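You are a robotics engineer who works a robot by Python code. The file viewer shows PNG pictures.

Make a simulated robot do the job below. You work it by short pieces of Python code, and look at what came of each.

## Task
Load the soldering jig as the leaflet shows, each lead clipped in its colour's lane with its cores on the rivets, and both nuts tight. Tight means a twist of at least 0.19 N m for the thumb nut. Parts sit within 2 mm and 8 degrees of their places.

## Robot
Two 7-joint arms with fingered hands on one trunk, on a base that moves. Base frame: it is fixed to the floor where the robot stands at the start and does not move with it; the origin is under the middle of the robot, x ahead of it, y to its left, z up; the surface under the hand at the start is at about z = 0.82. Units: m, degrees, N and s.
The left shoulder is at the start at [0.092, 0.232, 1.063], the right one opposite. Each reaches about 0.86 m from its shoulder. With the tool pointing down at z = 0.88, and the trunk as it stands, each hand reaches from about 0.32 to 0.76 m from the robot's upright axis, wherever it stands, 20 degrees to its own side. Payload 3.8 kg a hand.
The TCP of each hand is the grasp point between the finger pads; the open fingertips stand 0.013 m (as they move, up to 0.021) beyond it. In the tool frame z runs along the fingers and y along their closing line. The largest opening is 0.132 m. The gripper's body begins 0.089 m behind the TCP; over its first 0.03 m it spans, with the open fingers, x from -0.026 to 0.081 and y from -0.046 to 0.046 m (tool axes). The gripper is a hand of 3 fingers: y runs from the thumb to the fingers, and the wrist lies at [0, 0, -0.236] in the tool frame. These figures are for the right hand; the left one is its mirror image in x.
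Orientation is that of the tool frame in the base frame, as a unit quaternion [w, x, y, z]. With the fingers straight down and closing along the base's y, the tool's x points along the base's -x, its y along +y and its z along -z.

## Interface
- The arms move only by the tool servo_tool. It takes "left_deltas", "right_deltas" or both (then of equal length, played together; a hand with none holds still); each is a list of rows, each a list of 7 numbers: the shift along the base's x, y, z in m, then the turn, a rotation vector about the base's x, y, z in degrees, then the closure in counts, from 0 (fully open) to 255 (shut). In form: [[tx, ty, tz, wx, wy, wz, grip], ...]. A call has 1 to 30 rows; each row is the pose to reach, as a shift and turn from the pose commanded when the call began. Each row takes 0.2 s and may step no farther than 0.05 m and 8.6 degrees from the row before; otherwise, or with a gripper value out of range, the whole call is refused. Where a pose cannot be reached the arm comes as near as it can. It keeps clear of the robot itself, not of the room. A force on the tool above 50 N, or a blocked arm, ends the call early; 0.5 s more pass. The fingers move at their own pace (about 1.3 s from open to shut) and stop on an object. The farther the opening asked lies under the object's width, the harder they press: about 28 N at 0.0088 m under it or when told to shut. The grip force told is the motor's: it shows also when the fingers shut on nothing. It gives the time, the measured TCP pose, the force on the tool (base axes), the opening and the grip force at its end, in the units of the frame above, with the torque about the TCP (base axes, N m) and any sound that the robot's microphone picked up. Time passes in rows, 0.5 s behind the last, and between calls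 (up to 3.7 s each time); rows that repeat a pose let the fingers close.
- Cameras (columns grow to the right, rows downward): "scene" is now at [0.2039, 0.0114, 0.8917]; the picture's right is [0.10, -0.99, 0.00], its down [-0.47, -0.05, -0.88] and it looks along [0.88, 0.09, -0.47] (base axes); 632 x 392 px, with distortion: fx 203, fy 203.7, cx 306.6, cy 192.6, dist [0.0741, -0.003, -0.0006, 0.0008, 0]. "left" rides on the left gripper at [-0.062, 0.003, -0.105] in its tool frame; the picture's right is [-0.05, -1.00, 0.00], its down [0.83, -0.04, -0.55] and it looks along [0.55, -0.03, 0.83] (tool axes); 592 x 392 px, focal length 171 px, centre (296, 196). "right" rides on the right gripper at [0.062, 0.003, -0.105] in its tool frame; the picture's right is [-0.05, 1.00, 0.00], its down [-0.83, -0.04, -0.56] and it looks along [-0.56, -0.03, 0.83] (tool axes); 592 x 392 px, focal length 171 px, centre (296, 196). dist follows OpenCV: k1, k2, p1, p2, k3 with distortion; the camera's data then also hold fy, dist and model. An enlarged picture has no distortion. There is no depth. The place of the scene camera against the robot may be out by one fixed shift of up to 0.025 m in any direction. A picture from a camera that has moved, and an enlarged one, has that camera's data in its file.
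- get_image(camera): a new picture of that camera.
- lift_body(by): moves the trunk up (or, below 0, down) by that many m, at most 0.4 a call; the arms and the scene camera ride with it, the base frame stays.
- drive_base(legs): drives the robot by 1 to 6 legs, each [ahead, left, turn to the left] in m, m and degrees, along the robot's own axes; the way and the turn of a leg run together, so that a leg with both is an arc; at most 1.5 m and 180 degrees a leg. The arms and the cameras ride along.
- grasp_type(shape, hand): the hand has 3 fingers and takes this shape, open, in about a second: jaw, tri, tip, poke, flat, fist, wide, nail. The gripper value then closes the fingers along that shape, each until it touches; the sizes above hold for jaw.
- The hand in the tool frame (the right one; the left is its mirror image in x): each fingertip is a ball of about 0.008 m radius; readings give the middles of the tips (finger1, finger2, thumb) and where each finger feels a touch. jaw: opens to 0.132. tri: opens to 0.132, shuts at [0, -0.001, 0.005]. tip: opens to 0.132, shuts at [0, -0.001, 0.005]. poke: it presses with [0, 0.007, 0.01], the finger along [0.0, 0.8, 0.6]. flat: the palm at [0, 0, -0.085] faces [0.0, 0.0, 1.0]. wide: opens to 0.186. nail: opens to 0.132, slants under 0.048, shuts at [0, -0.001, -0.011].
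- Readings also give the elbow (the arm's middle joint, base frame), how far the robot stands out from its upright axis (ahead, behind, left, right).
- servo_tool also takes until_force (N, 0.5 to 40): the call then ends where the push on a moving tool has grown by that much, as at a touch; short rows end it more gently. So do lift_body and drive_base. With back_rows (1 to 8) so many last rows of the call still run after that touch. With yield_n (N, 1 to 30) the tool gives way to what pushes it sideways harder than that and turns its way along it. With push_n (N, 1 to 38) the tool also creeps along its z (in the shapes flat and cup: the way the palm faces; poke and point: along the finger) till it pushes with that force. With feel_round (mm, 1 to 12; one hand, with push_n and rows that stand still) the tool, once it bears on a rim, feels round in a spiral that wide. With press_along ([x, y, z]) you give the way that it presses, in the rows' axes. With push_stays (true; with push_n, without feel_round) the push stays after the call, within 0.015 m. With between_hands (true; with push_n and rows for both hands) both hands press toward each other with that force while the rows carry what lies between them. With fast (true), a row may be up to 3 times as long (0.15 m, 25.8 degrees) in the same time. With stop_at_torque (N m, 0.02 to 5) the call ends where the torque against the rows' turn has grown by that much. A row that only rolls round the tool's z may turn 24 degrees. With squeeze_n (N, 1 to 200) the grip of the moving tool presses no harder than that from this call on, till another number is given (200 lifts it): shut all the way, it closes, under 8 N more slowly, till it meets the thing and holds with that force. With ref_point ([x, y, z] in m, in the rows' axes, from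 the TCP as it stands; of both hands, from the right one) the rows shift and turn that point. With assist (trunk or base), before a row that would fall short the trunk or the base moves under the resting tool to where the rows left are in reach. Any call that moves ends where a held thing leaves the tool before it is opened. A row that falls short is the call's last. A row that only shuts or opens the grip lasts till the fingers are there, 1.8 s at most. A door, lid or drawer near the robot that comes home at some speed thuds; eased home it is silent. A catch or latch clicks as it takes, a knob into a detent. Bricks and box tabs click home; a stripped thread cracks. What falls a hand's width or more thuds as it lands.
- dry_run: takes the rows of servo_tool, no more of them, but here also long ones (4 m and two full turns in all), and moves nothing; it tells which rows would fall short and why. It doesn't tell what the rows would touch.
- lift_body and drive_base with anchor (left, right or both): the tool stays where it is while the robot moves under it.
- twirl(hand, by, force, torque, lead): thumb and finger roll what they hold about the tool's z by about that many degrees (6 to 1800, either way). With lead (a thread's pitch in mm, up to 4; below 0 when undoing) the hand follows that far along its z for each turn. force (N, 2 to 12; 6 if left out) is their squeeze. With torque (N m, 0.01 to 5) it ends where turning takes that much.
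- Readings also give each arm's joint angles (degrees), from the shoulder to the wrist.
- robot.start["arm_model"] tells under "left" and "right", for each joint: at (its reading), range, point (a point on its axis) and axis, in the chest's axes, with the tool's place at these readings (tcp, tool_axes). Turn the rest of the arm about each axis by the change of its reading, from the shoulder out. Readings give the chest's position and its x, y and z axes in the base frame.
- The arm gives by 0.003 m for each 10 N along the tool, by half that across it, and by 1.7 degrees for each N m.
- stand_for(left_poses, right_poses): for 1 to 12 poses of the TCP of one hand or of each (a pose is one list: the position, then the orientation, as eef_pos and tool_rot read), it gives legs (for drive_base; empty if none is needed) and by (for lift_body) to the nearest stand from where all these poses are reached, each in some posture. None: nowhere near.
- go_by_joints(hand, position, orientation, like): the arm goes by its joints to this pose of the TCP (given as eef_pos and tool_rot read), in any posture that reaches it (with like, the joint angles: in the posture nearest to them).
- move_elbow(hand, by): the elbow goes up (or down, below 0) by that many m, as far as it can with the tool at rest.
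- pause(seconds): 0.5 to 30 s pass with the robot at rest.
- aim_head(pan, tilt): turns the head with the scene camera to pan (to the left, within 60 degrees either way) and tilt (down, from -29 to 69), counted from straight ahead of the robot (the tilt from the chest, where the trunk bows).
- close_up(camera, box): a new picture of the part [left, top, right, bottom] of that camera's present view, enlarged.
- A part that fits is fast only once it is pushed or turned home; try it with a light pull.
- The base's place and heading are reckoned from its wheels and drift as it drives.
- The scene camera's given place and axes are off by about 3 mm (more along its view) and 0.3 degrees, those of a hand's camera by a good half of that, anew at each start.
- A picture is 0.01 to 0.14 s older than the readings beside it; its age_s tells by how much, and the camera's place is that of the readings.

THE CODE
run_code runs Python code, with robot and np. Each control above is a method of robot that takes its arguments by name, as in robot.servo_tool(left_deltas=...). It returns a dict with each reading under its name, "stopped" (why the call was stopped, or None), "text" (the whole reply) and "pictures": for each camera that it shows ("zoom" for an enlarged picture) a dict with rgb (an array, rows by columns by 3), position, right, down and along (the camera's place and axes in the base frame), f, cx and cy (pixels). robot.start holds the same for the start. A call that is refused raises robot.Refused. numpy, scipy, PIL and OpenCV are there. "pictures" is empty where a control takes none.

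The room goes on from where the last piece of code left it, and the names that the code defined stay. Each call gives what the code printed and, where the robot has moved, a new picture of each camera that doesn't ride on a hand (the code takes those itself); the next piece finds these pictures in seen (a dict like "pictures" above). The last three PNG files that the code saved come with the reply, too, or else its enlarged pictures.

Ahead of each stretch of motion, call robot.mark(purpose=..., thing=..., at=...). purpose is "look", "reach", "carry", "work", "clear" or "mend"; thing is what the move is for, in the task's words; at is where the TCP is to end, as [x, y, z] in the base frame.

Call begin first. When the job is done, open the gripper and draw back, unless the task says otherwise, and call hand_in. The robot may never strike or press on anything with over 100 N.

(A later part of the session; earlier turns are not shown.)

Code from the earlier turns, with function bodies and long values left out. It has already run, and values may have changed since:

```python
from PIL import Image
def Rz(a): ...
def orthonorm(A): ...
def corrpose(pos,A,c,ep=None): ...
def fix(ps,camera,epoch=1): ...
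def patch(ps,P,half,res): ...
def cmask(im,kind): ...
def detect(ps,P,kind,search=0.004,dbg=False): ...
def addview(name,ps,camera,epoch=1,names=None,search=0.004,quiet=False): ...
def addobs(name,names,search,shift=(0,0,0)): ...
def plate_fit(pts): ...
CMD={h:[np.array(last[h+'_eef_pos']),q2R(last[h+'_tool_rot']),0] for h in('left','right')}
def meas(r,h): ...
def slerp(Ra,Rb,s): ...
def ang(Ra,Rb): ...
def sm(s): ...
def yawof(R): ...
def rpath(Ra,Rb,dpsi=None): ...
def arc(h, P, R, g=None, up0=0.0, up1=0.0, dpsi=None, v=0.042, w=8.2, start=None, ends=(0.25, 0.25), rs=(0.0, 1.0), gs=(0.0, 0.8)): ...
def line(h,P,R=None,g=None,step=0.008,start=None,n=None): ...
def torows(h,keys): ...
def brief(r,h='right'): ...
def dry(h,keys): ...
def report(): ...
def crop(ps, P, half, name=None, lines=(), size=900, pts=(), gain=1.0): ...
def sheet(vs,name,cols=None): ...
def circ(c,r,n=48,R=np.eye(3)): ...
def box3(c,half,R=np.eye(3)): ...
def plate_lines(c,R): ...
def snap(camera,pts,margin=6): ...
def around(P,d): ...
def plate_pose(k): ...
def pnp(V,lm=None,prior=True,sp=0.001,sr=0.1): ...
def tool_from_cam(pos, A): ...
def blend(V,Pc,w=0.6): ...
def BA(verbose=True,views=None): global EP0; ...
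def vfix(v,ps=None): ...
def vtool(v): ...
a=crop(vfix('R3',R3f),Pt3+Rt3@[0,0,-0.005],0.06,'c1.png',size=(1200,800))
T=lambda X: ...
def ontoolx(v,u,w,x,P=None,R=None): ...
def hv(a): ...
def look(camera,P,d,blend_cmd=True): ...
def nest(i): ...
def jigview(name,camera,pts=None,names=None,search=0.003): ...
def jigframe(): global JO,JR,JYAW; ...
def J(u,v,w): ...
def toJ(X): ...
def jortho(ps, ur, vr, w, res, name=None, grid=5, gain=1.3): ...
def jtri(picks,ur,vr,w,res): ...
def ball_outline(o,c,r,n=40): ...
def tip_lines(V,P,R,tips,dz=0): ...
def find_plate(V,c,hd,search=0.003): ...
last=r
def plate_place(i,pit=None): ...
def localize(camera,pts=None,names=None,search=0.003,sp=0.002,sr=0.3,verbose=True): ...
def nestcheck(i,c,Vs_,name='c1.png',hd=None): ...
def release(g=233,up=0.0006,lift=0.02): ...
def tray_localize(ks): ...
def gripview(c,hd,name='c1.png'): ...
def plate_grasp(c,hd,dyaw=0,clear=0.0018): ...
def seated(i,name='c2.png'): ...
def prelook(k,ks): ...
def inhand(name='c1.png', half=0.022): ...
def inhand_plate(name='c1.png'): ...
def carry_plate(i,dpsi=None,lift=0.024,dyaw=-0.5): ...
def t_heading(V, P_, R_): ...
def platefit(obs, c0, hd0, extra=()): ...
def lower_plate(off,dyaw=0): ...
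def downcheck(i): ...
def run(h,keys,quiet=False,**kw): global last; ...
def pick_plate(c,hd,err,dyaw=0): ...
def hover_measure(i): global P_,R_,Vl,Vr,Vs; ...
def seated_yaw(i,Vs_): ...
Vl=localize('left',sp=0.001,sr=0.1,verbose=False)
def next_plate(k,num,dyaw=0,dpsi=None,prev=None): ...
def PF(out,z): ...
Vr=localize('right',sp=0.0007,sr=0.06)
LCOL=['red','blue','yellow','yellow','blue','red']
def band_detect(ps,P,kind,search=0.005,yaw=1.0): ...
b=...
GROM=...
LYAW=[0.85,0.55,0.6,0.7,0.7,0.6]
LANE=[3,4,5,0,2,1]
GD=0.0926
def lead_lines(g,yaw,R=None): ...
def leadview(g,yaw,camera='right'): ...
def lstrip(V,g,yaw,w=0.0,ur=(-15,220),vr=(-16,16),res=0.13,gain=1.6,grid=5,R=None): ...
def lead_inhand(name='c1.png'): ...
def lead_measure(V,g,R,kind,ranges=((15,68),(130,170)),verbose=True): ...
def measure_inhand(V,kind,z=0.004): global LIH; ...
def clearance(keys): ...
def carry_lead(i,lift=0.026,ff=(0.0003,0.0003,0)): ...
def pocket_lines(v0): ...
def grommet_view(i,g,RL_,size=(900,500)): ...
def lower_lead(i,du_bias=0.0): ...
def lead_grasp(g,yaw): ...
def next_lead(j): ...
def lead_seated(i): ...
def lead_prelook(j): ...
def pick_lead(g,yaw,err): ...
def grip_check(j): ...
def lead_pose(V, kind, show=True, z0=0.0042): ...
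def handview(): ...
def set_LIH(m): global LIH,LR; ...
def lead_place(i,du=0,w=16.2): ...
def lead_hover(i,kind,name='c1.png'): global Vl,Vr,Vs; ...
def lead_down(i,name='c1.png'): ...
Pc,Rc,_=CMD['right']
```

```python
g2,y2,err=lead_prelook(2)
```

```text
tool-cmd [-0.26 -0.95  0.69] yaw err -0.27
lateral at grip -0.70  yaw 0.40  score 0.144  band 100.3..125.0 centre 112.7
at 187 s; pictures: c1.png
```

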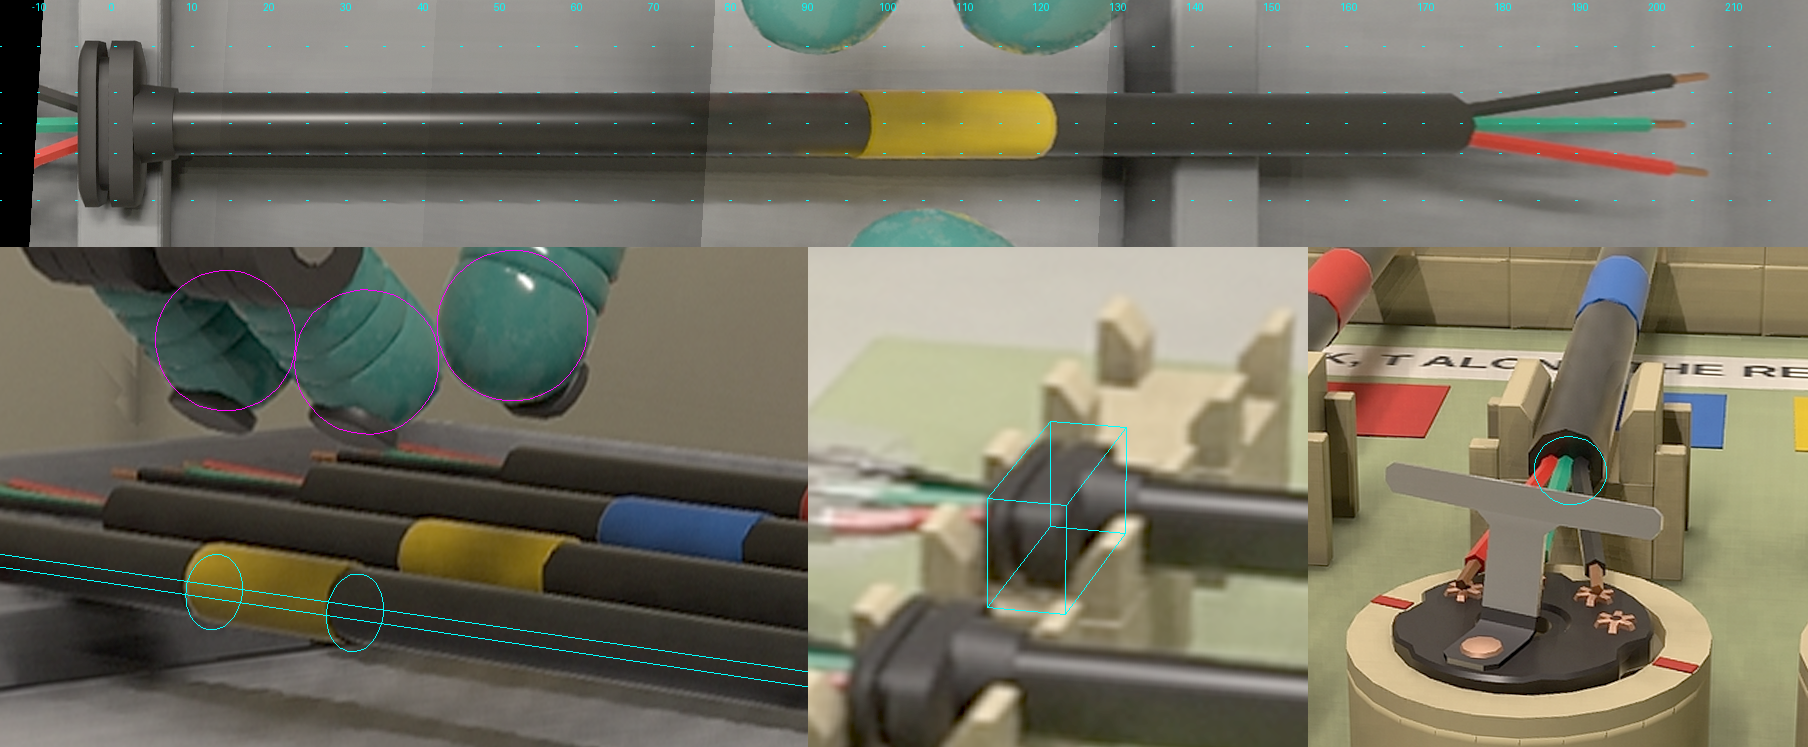

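```python
def down_to_lead(g,yaw,err):
    Pg,Rg=lead_grasp(g,yaw-0.3); Pg=Pg-[err[0],err[1],0]+[0,0,0.0006]
    keys=line('right',Pg+[0,0,0.014],Rg,n=1); keys+=line('right',Pg,Rg,start=keys[-1],n=3)
    return run('right',keys)
r=down_to_lead(g2-hv(y2)*0.0005,y2,err)
```

```text
t 187.7 stop: None | pos [ 0.5197 -0.3881  0.8437] err mm [ 0.5 -1.6  1.9] rot err [ 0.2 -0.3 -0.3] F [0.2, -0.1, 0.2] M [0.0, 0.05, 0.0] w 0.0161 gf 0.1
   tips [[0.0118, 0.0164, 0.005], [-0.0116, 0.0161, 0.0044], [0.0002, -0.0166, 0.0038]] q [103.0, 107.0, -84.1, 81.3, -73.3, 80.3, 106.8]
   > right joints allow a turn about the tool's z of: [60.0, -270.0]
at 188 s; pictures: scene
```

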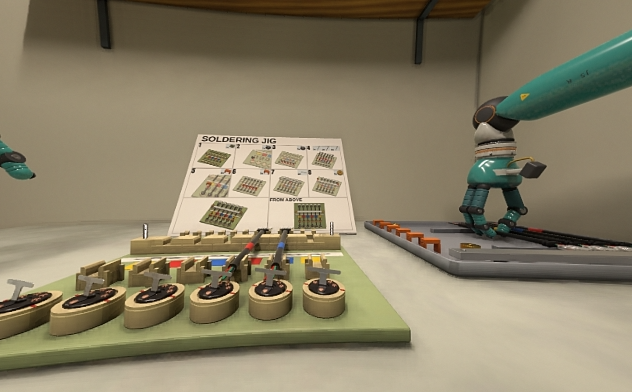

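```python
m=lead_pose(handview(),'yellow')
```

```text
boss 7.3 band 109.8 green 196.8 | lateral 1.00 yaw 0.44 | shift -0.71, axis at tool z 3.95, pitch -0.65 (level fit: -0.82, 4.64)
at 188 s; pictures: c1.png
```

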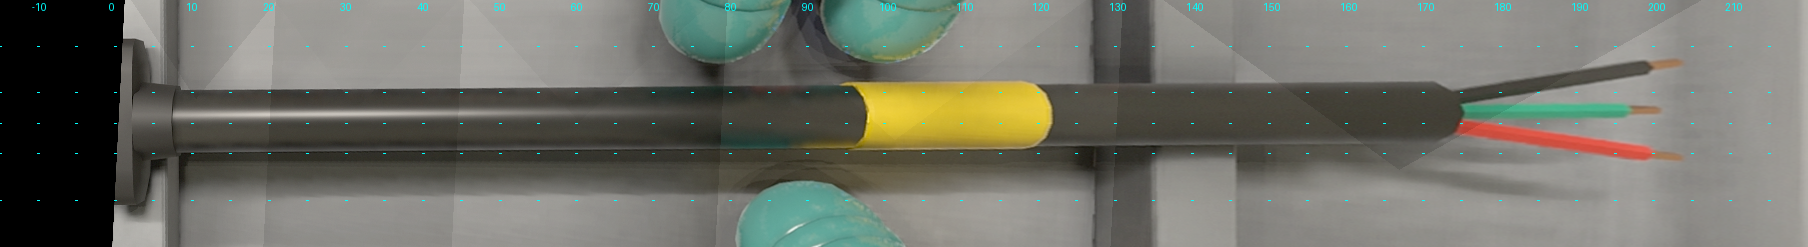

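```python
import inspect
def grip_lift(j,dz,dy=0):
    Pc,Rc,_=CMD['right']; P1=Pc+[0,dy,dz]
    r=run('right',[(P1,Rc,CMD['right'][2])]*(abs(dz)>0.0002)+[(P1,Rc,255)]*2,squeeze_n=7)
    robot.mark(purpose="carry", thing=LCOL[j]+" lead to its lane", at=J(124,105-42*LANE[j],20).tolist())
    return run('right',line('right',P1+[0,0,0.012],n=3))
r=grip_lift(2,-0.0004,0.0003)
```

```text
t 189.0 stop: None | pos [ 0.5189 -0.3864  0.842 ] err mm [-0.3 -0.2  0.6] rot err [ 0.1 -0.3 -0.3] F [0.0, -0.5, 0.1] M [0.0, -0.04, 0.0] w 0.0068 gf 6.7
   tips [[0.0119, 0.0098, 0.0058], [-0.0119, 0.0101, 0.0046], [-0.0002, -0.0108, 0.0035]] q [103.0, 107.0, -84.1, 81.5, -73.4, 80.3, 107.0]
   > left_mean force: [-0.02, 0.17, 0.32]
   > right_mean force: [-0.19, 0.21, -0.01]
   > right_touch: [[0.0126, 0.0042, 0.004], [-0.0118, 0.0041, 0.0035], [0.0005, -0.005, 0.0026]]
   > right joints allow a turn about the tool's z of: [60.0, -280.0]
t 189.9 stop: None | pos [ 0.5193 -0.3874  0.8541] err mm [ 0.1 -1.2  0.7] rot err [ 0.1 -0.5 -0.3] F [0.3, 0.7, -0.5] M [-0.02, -0.03, 0.0] w 0.0068 gf 7.6
   tips [[0.0119, 0.0098, 0.0058], [-0.0119, 0.0101, 0.0046], [-0.0002, -0.0108, 0.0035]] q [103.8, 107.2, -82.9, 81.0, -73.6, 82.3, 106.9]
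   > right_touch: [[0.0119, 0.0045, 0.0034], [-0.0115, 0.004, 0.0036], [-0.0002, -0.0048, 0.0036]]
   > right joints allow a turn about the tool's z of: [60.0, -270.0]
at 190 s; pictures: scene
```

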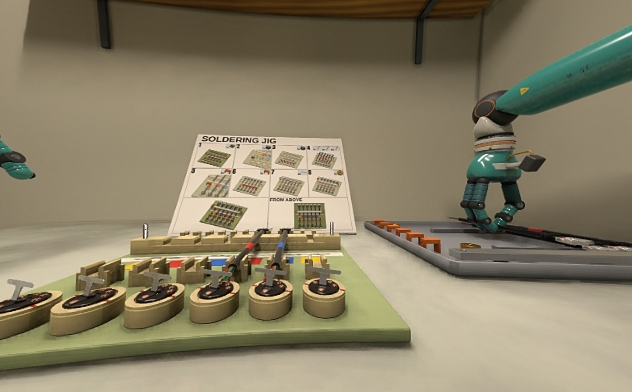

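```python
m=lead_pose(handview(),'yellow')
```

```text
boss 7.1 band 110.8 green 200.8 | lateral -0.05 yaw -0.60 | shift -0.84, axis at tool z 2.66, pitch 0.02 (level fit: -0.84, 2.64)
at 190 s; pictures: c1.png
```

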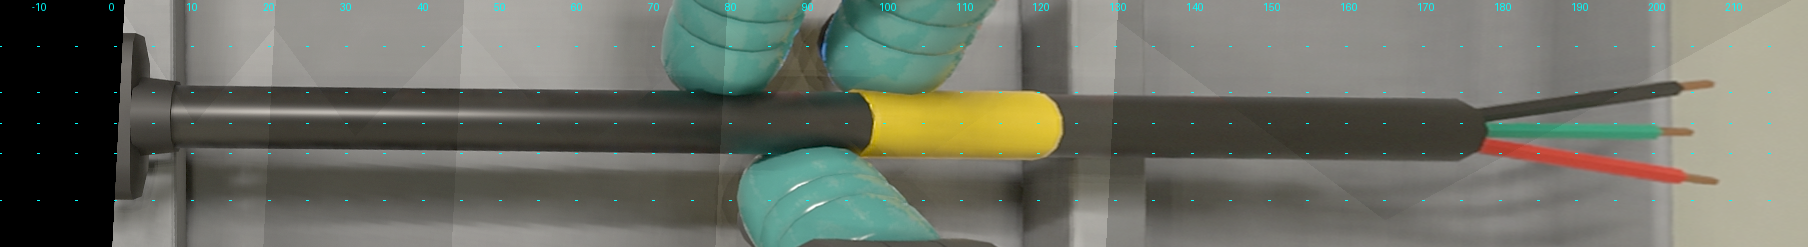

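```python
set_LIH(m)
keys=carry_lead(5,0.014,ff=(0.0005,0.001,-0.0005))
r=run('right',keys)
```

```text
29
clear of wall, leaflet, studs [0.182 0.044 0.033]
t 196.2 stop: None | pos [0.3671 0.0025 0.8629] err mm [-1.4  2.  -0.5] rot err [-0.   0.  -0.4] F [-0.7, 0.5, 0.4] M [-0.04, -0.02, 0.01] w 0.0068 gf 7.2
   tips [[0.0119, 0.0098, 0.0058], [-0.0119, 0.0101, 0.0046], [-0.0002, -0.0108, 0.0035]] q [112.9, 70.9, -70.5, 117.0, -81.3, 90.5, 0.7]
   > right_touch: [[0.0117, 0.004, 0.0039], [-0.0107, 0.0045, 0.0025], [0.0001, -0.0046, 0.0033]]
   > right joints allow a turn about the tool's z of: [170.0, -170.0]
at 196 s; pictures: scene
```

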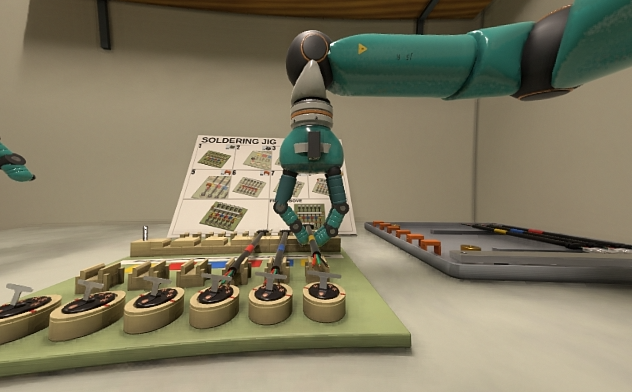

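```python
g,RL_=lead_hover(5,'yellow')
for i in (5,0,1,2): seated_yaw(i,(Vr,))
```

```text
right 10 of 10 med 0.05 [0.06 0.34 0.43] [-0.04 -0.02 -0.01]
tool-cmd [-1.11  0.18  0.34]
boss 7.3 band 111.2 green 202.3 | lateral -0.25 yaw -0.64 | shift -0.72, axis at tool z 2.49, pitch 0.38 (level fit: -0.66, 2.07)
grommet [ 217.9 -104.4   28.3] at clip block [  56.6 -103.    29.5] lane -105
5 right rivets found [1]
0 right rivets [0, 1, 2, 3] res 0.08 shift [0.26 0.63 1.57]
      -> off [0.26 0.63] yaw -0.4
1 right rivets [0, 1, 2, 3] res 0.09 shift [-0.64  0.82 -0.49]
      -> off [-0.64  0.82] yaw -2.5
2 right rivets found []
at 196 s; pictures: c1.png
```

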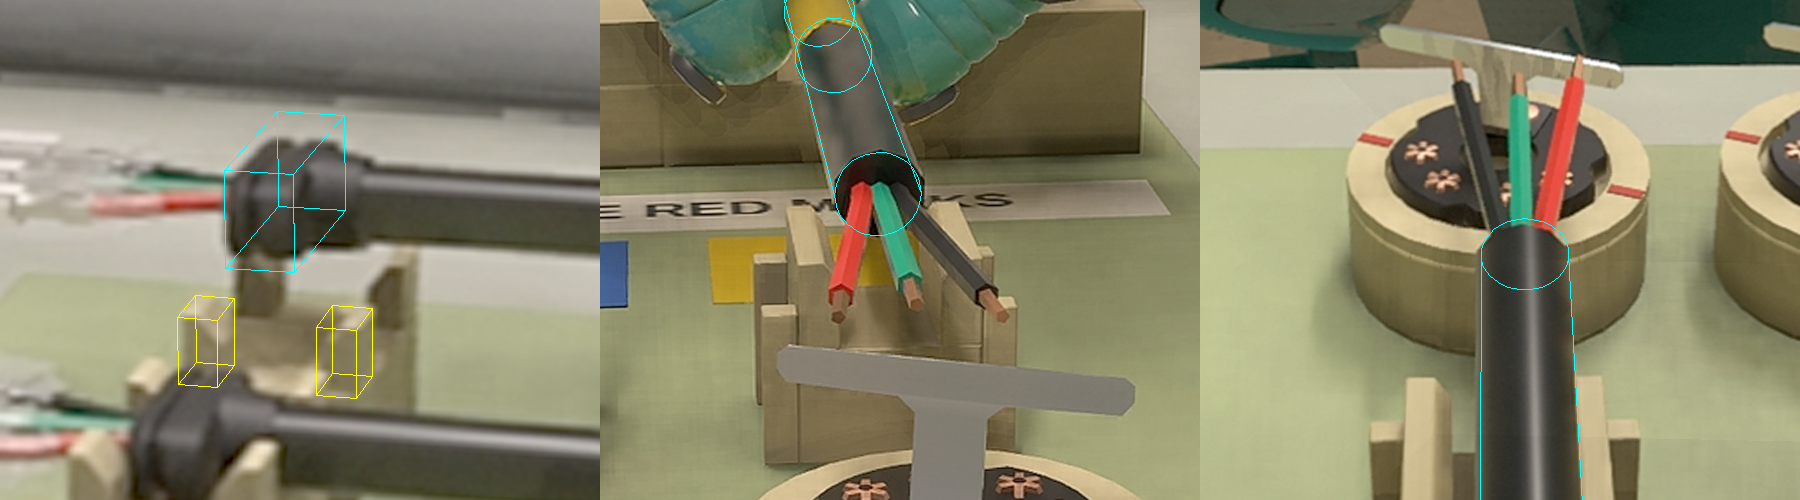

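```python
def lower_lead(i,du_bias=0.0,tipv=0.0):
    P_,R_=vtool(Vr); Pc,Rc,_=CMD['right']; keys=[]
    for du,w in ((1.5,27),(0.5,24.5),(0,22),(0,19.5),(0,17.5),(0,16),(0,14.8)):
        Pd,Rd=lead_place(i,du+du_bias,w); Rd=Rz(-np.degrees(tipv/212))@Rd; Pd=Pd+JR@[0,tipv*1e-3*GD/0.212,0]
        keys.append((Pc+Pd-P_,Rd@R_.T@Rc,255))
    return run('right',keys,until_force=3)
r=lower_lead(5,0.0,0.0)
```

```text
t 198.3 stop: stopped in row 7 (right hand): the force on the tool changed by as much as was asked; the commanded pose now lies on the row's line, as far along as the tool got | pos [ 0.3672 -0.0012  0.8497] err mm [ 0.  -0.3  0. ] rot err [ 0.2  0.6 -0.4] F [0.0, 1.0, 0.6] M [0.02, 0.03, -0.02] w 0.0067 gf 7.3
   tips [[0.0119, 0.0098, 0.0058], [-0.0119, 0.0101, 0.0046], [-0.0002, -0.0108, 0.0035]] q [111.4, 71.0, -71.0, 117.7, -82.7, 89.3, 0.4]
   > right_touch: [[0.0116, 0.0038, 0.0028], [-0.0106, 0.0037, 0.0033], [0.0003, -0.0052, 0.0036]]
   > right joints allow a turn about the tool's z of: [170.0, -170.0]
   > stopped in row 7 (right hand): the force on the tool changed by as much as was asked; the commanded pose now lies on the row's line, as far along as the tool got
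at 198 s; pictures: scene
```

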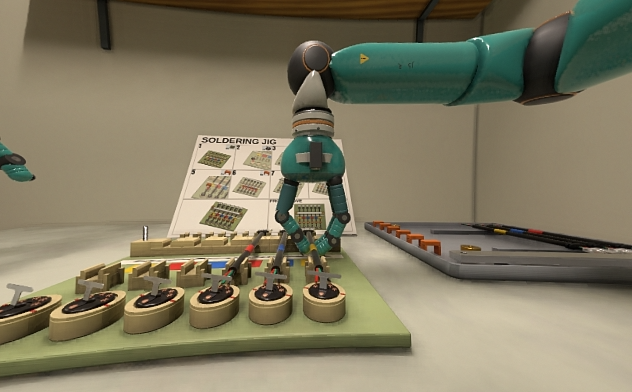

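```python
lead_down(5)
```

```text
grommet [ 216.9 -105.2   15.6] at clip block [  55.6 -105.4   16.9] lane -105
at 198 s; pictures: c1.png
```

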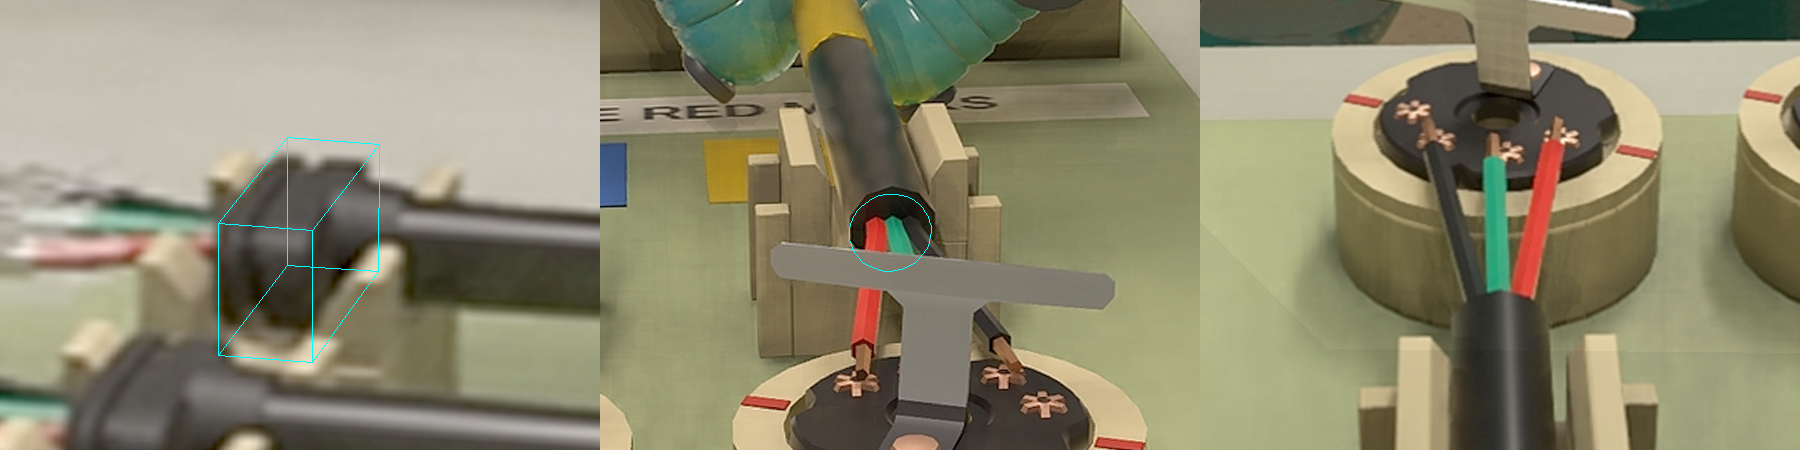

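```python
import inspect
print(CMD['right'])
Pc,Rc,gc=CMD['right']
robot.mark(purpose='carry',thing='yellow lead',at=list(map(float,Pc)))
run('right',[(Pc+JR@np.array([0,0.0004,0.0002]),Rz(-0.3)@Rc,255)])
```

```text
[array([ 0.3671817 , -0.00094373,  0.8497    ]), array([[ 9.98936653e-01,  4.53649119e-02,  8.22118691e-03],
       [ 4.53729523e-02, -9.98969802e-01, -7.94059147e-04],
       [ 8.17669503e-03,  1.16623431e-03, -9.99965890e-01]]), 255]
t 198.6 stop: None | pos [ 0.3673 -0.0012  0.8497] err mm [ 0.1 -0.7 -0.2] rot err [ 0.2  0.6 -0.1] F [-0.5, 0.0, 0.2] M [0.04, -0.02, 0.05] w 0.0067 gf 6.7
   tips [[0.0119, 0.0098, 0.0058], [-0.0119, 0.0101, 0.0046], [-0.0002, -0.0108, 0.0035]] q [111.4, 71.0, -71.0, 117.7, -82.7, 89.3, 0.4]
   > right_touch: [[0.0118, 0.0042, 0.0032], [-0.0112, 0.0043, 0.0031], [-0.0001, -0.0048, 0.0029]]
   > right joints allow a turn about the tool's z of: [170.0, -170.0]
at 199 s; pictures: scene
```

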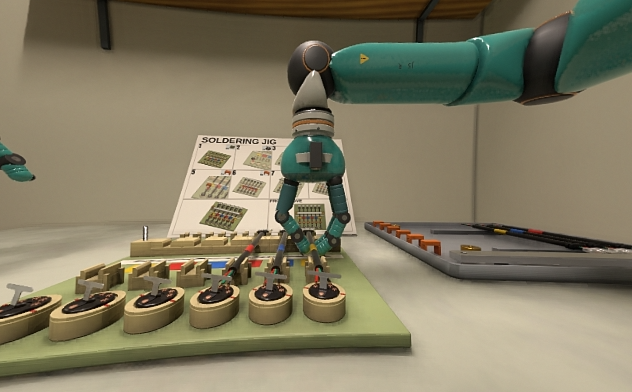

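```python
lead_down(5)
```

```text
grommet [ 216.9 -105.2   15.6] at clip block [  55.6 -105.4   16.9] lane -105
at 199 s; pictures: c1.png
```

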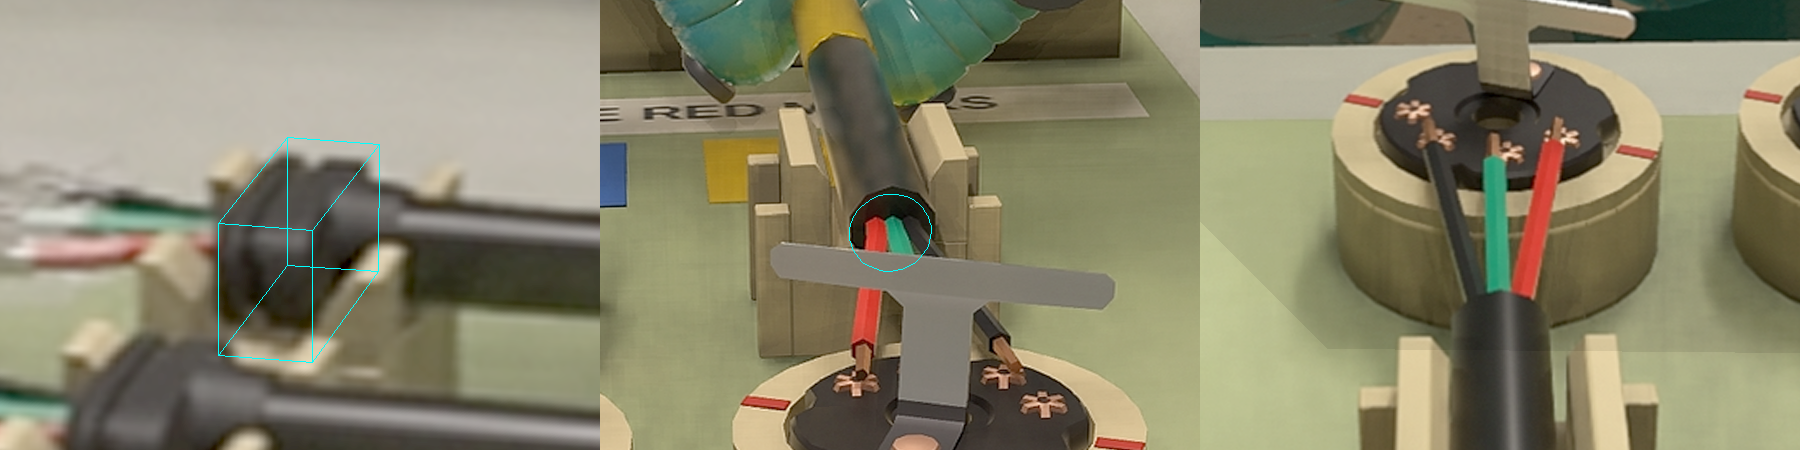

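```python
def next_lead2(j,dv=0.0,dyaw=0.0):
    Pc,Rc,_=CMD['right']; P1=Pc+JR@np.array([0,dv,0]); R1=Rz(dyaw)@Rc
    keys=[(P1,R1,255),(P1,R1,224)]; keys+=line('right',P1+[0,0,0.022],start=keys[-1],n=2)
    robot.mark(purpose="clear", thing=LCOL[j-1]+" lead", at=keys[-1][0].tolist())
    r=run('right',keys,quiet=True)
    Pg,Rg=lead_grasp(GROM[j],LYAW[j]+0.2)
    robot.mark(purpose="reach", thing=LCOL[j]+" lead", at=Pg.tolist())
    keys=arc('right',Pg+[0,0,0.04],Rg,up0=0.06,up1=0.06,ends=(0.5,0.5),w=8.4,dpsi=yawof(Rg)-yawof(CMD['right'][1])%360); keys+=line('right',Pg+[0,0,0.032],start=keys[-1],n=1); print(len(keys))
    return run('right',keys)
print(LCOL, GROM, LYAW)
next_lead2(3,0.0003,-0.2);
```

```text
['red', 'blue', 'yellow', 'yellow', 'blue', 'red'] [array([ 0.4208, -0.3203,  0.838 ]), array([ 0.4238, -0.3542,  0.838 ]), array([ 0.4245, -0.3879,  0.838 ]), array([ 0.4247, -0.4215,  0.838 ]), array([ 0.4256, -0.455 ,  0.838 ]), array([ 0.4243, -0.489 ,  0.838 ])] [0.85, 0.55, 0.6, 0.7, 0.7, 0.6]
25
t 206.0 stop: None | pos [ 0.5156 -0.4191  0.8731] err mm [-1.7  0.7 -0.1] rot err [ 0.2 -0.3 -0.4] F [-0.3, -0.3, 0.9] M [0.01, 0.02, 0.01] w 0.0161 gf 0.1
   tips [[0.0118, 0.016, 0.0049], [-0.0122, 0.0154, 0.0046], [0.0, -0.0172, 0.0042]] q [94.0, 108.5, -72.1, 76.1, -72.7, 85.5, 101.5]
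   > right joints allow a turn about the tool's z of: [70.0, -270.0]
at 206 s; pictures: scene
```

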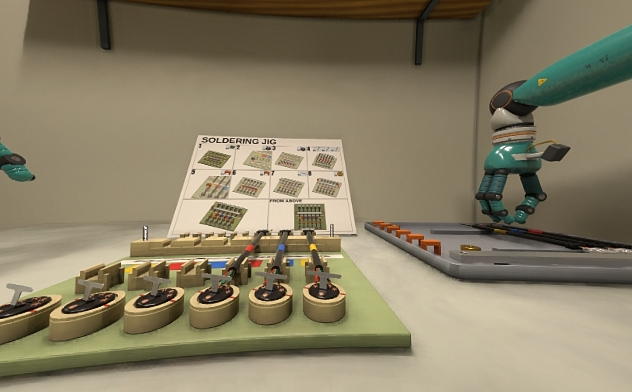

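```python
g2,y2,err=lead_prelook(3); print(g2,y2,err)
```

```text
tool-cmd [-0.44  0.02  0.62] yaw err -0.45
lateral at grip -1.10  yaw 0.40  score 0.144  band 99.8..124.4 centre 112.1
[ 0.4265212  -0.42322436  0.838     ] 1.5458068308221558 [-4.41391614e-04  2.02056981e-05  6.20573372e-04]
at 206 s; pictures: c1.png
```

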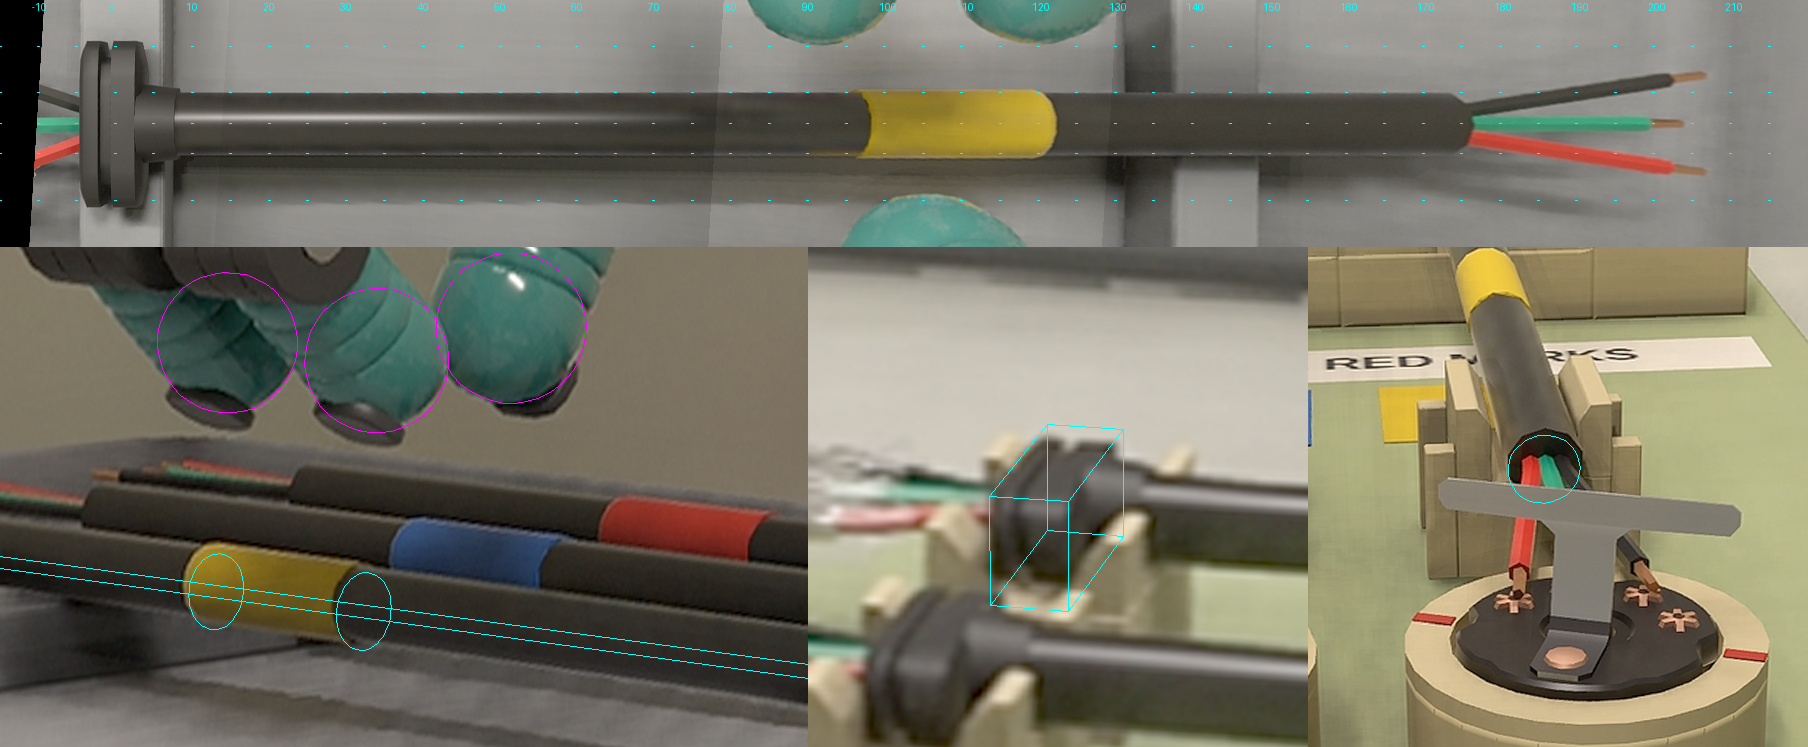

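```python
down_to_lead(g2-hv(y2)*0.0005,y2,err);
```

```text
t 207.3 stop: None | pos [ 0.519  -0.4202  0.8422] err mm [-0.   0.8  0.4] rot err [ 0.2 -0.2 -0.2] F [0.5, 0.2, -0.1] M [-0.01, -0.03, -0.01] w 0.0161 gf 0.1
   tips [[0.0118, 0.016, 0.0049], [-0.0122, 0.0154, 0.0046], [0.0, -0.0172, 0.0042]] q [90.7, 107.6, -73.9, 76.5, -71.8, 80.4, 100.7]
   > right joints allow a turn about the tool's z of: [70.0, -270.0]
at 207 s; pictures: scene
```

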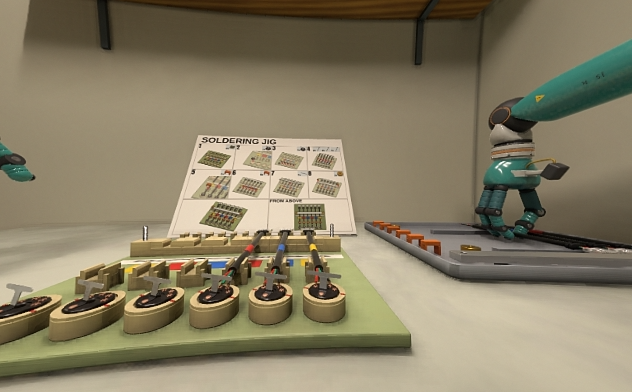

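```python
m=lead_pose(handview(),LCOL[3]); print(m)
```

```text
boss 8.2 band 110.5 green 198.0 | lateral -0.20 yaw 0.12 | shift 0.10, axis at tool z 4.06, pitch -0.44 (level fit: 0.04, 4.54)
{'s': np.float64(0.0001006785431259518), 'z': np.float64(0.004063782934136713), 'p': np.float64(-0.4400180948884418), 'lat': np.float64(-0.00020000000000001172), 'yaw': np.float64(0.12000000000000188), 'zl': np.float64(0.0045373132308885395), 'sl': np.float64(3.6232279002478694e-05)}
at 207 s; pictures: c1.png
```

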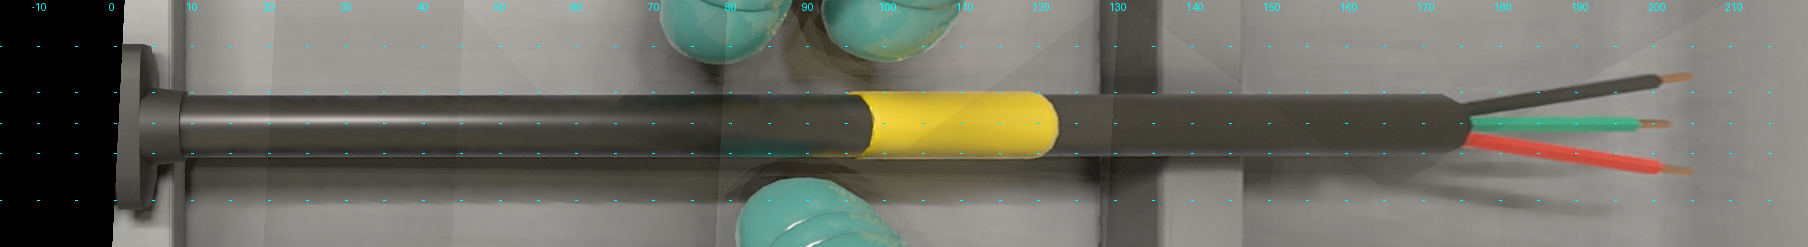

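```python
grip_lift(3,-0.0002,0);
```

```text
t 208.5 stop: None | pos [ 0.519  -0.4202  0.8421] err mm [-0.   0.8  0.5] rot err [ 0.2 -0.2 -0.2] F [0.3, -0.5, -0.3] M [0.01, 0.01, 0.01] w 0.0064 gf 6.6
   tips [[0.0127, 0.0115, 0.0046], [-0.012, 0.0106, 0.0047], [-0.0001, -0.0097, 0.0038]] q [90.7, 107.6, -73.9, 76.5, -71.8, 80.4, 100.7]
   > right_touch: [[0.0119, 0.0051, 0.0046], [-0.011, 0.0055, 0.0043], [0.0001, -0.0038, 0.0033]]
   > right joints allow a turn about the tool's z of: [70.0, -270.0]
t 209.5 stop: None | pos [ 0.5187 -0.4215  0.8545] err mm [-0.3 -0.5  0.9] rot err [ 0.2 -0.2 -0.2] F [-0.3, 0.5, -0.3] M [-0.02, 0.0, 0.02] w 0.0056 gf 6.8
   tips [[0.0127, 0.0115, 0.0046], [-0.012, 0.0106, 0.0047], [-0.0001, -0.0097, 0.0038]] q [91.6, 107.8, -72.8, 75.9, -72.2, 82.5, 100.6]
   > right_touch: [[0.0118, 0.0062, 0.0039], [-0.0111, 0.0052, 0.0042], [0.0, -0.0033, 0.0046]]
   > right joints allow a turn about the tool's z of: [70.0, -270.0]
at 210 s; pictures: scene
```

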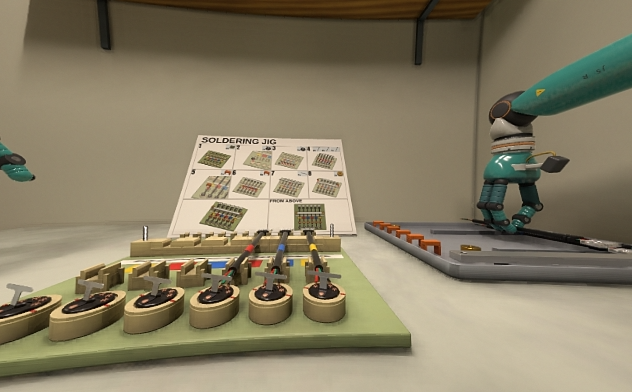

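```python
m=lead_pose(handview(),LCOL[3]); print(m)
set_LIH(m); keys=carry_lead(0,0.014,ff=(0.0005,0.0005,-0.0005)); print(keys[-1][0]); dry('right',keys)
```

```text
boss 8.2 band 111.0 green 200.9 | lateral 0.90 yaw -0.80 | shift -0.00, axis at tool z 3.55, pitch 0.27 (level fit: 0.04, 3.25)
{'s': np.float64(-2.8334898042575822e-06), 'z': np.float64(0.0035515248531033713), 'p': np.float64(0.2740275988076168), 'lat': np.float64(0.0008999999999999844), 'yaw': np.float64(-0.7999999999999989), 'zl': np.float64(0.0032524854496324466), 'sl': np.float64(3.571858289955109e-05)}
29
clear of wall, leaflet, studs [0.146 0.042 0.035]
[0.36364115 0.21088652 0.86426346]
right hand would fall short: row 25, 26, 27, 28, 29 (row 25: joint 1, 3, 7 at its end (1 is at the shoulder); short by 0.012 m and 154.0 degrees; another posture of the arm reaches the last pose; with assist the robot looks for a place from which the rows are in reach)
at 210 s; pictures: scene, c1.png
```

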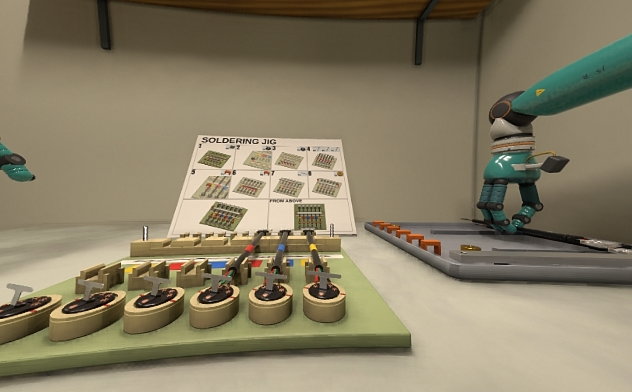

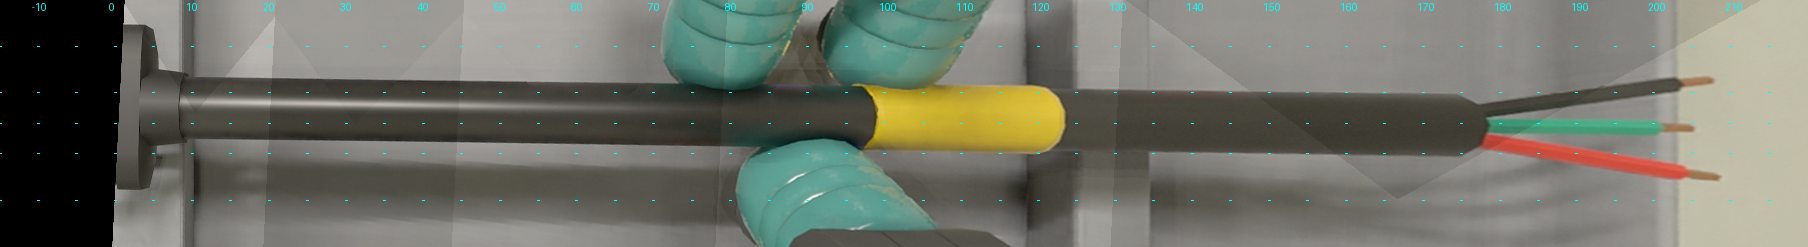

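```python
run('right',keys);
```

```text
t 213.8 stop: stopped in row 20 (right hand): the held thing left the tool; the commanded pose is now the measured one | pos [ 0.4166 -0.008   0.9198] err mm [0. 0. 0.] rot err [0. 0. 0.] F [-0.4, 1.5, -0.4] M [-0.04, 0.01, -0.03] w 0.0003 gf 7.0
   tips [[0.0122, 0.0037, 0.0045], [-0.0125, 0.0037, 0.0047], [0.0002, -0.0039, 0.0044]] q [111.5, 69.8, -60.3, 105.1, -79.9, 101.1, 51.0]
   > right joints allow a turn about the tool's z of: [120.0, -220.0]
   > stopped in row 20 (right hand): the held thing left the tool; the commanded pose is now the measured one
at 214 s; pictures: scene
```

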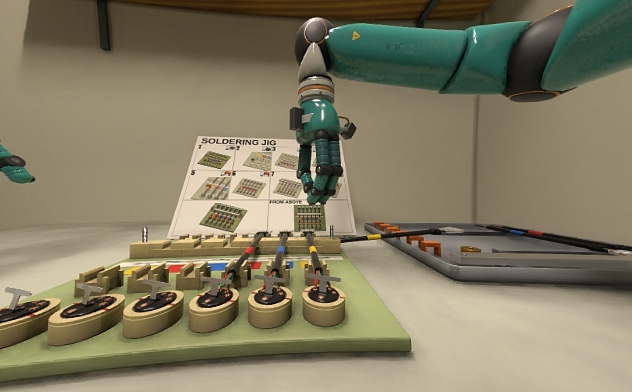

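```python
lead_hover(0,'yellow');
```

```text
Traceback (most recent call last):
  File "code120", line 10, in lead_hover
    Vr=localize('right',pts=[J(u,v,w) for u in (-20,125) for v in (-125,125) for w in (0,30)],sp=0.0007,sr=0.05)
  File "code43", line 8, in localize
    (pos,A),x=pnp(V,sp=sp,sr=sr)
              ~~~^^^^^^^^^^^^^^^
  File "code23", line 7, in pnp
    s=least_squares(f,np.zeros(6),loss='soft_l1',f_scale=2,x_scale=1e-3)
  File "code23", line 5, in f
    pos,A=corrpose(V['pos'],V['A'],CORR[V['cam']]+x,EP0 if V['epoch']==0 else None); q=(X-pos)@A.T
                                                                                        ~^~~~
ValueError: operands could not be broadcast together with shapes (0,) (3,)
at 216 s; pictures: 1698_zoom.png, 1699_zoom.png, 1700_zoom.png
```

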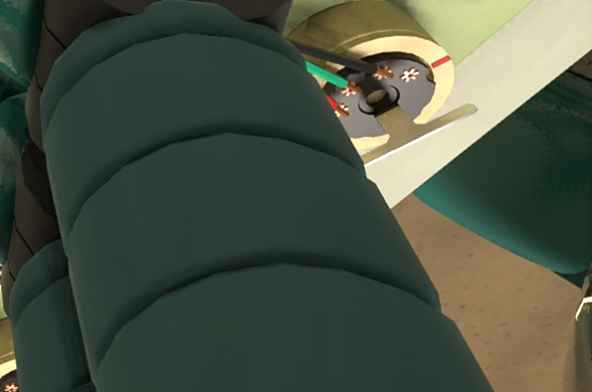

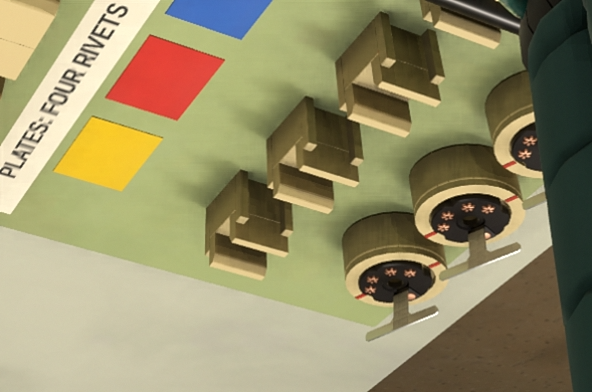

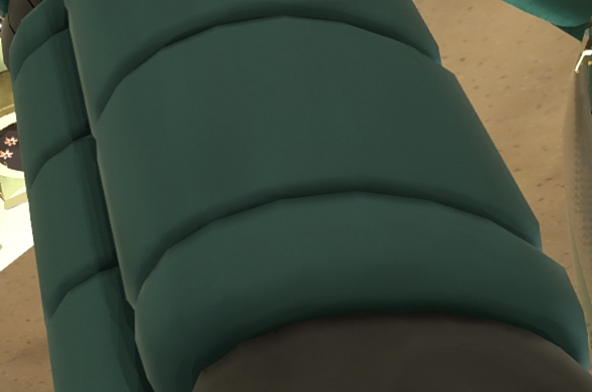

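```python
print(last['text'])
a=robot.get_image('right')['pictures']['right']; b=robot.get_image('left')['pictures']['left']
z=robot.close_up(camera='scene',box=[300,195,500,300])['pictures']['zoom']
Image.fromarray(np.asarray(a['rgb']).astype('uint8')).resize((1184,784),Image.LANCZOS).save('c1.png')
Image.fromarray(np.asarray(z['rgb']).astype('uint8')).resize((1264,664),Image.LANCZOS).save('c2.png')
Image.fromarray(np.asarray(b['rgb']).astype('uint8')).resize((1184,784),Image.LANCZOS).save('c3.png')
print(z['position'],z['rgb'].shape)
```

```text
time_s: 213.8
left_eef_pos: [0.3288, 0.4095, 0.9493]
left_tool_rot: [-0.152, -0.69, 0.691, -0.152]
left_force: [-1.0, -0.4, 0.4]
left_moment: [-0.02, 0.03, 0.02]
left_grip_width: 0.132
left_grasp_force: 0.1
left_shape: jaw
left_fingertips: [[-0.0124, 0.0743, 0.0043], [0.012, 0.0729, 0.0045], [-0.0007, -0.0751, 0.0043]]
left_joint angles: [121.3, 74.5, -79.3, 76.4, -53.6, 91.4, 11.2]
left_elbow: [0.0319, 0.5289, 1.1275]
right_eef_pos: [0.4166, -0.008, 0.9198]
right_tool_rot: [-0.001, 0.874, -0.485, -0.001]
right_force: [-0.4, 1.5, -0.4]
right_moment: [-0.04, 0.01, -0.03]
right_grip_width: 0.0003
right_grasp_force: 7.0
right_shape: tip
right_fingertips: [[0.0122, 0.0037, 0.0045], [-0.0125, 0.0037, 0.0047], [0.0002, -0.0039, 0.0044]]
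right_joint angles: [111.5, 69.8, -60.3, 105.1, -79.9, 101.1, 51.0]
right_elbow: [0.3525, -0.2937, 1.0918]
right joints allow a turn about the tool's z of: [120.0, -220.0]
trunk travel left (down, up): [-0.347, 0.135]
robot x, y, heading: [-0.1218, -0.0023, 20.0]
stands out: [0.653, 0.28, 0.515, 0.505]
chest position: [-0.0756, 0.0124, 1.046]
chest axes: [[0.8181, 0.3016, -0.4897], [-0.3457, 0.9383, 0.0003], [0.4596, 0.169, 0.8719]]
head pan, tilt: [-21.9, 0.1]
stopped in row 20 (right hand): the held thing left the tool; the commanded pose is now the measured one
Traceback (most recent call last):
  File "code145", line 2, in <module>
    a=robot.get_image('right')['pictures']['right']; b=robot.get_image('left')['pictures']['left']
      ~~~~~~~~~~~~~~~^^^^^^^^^
TypeError: Robot.__getattr__.<locals>.call() takes 0 positional arguments but 1 was given
at 216 s; pictures: none, as the robot has not moved
```

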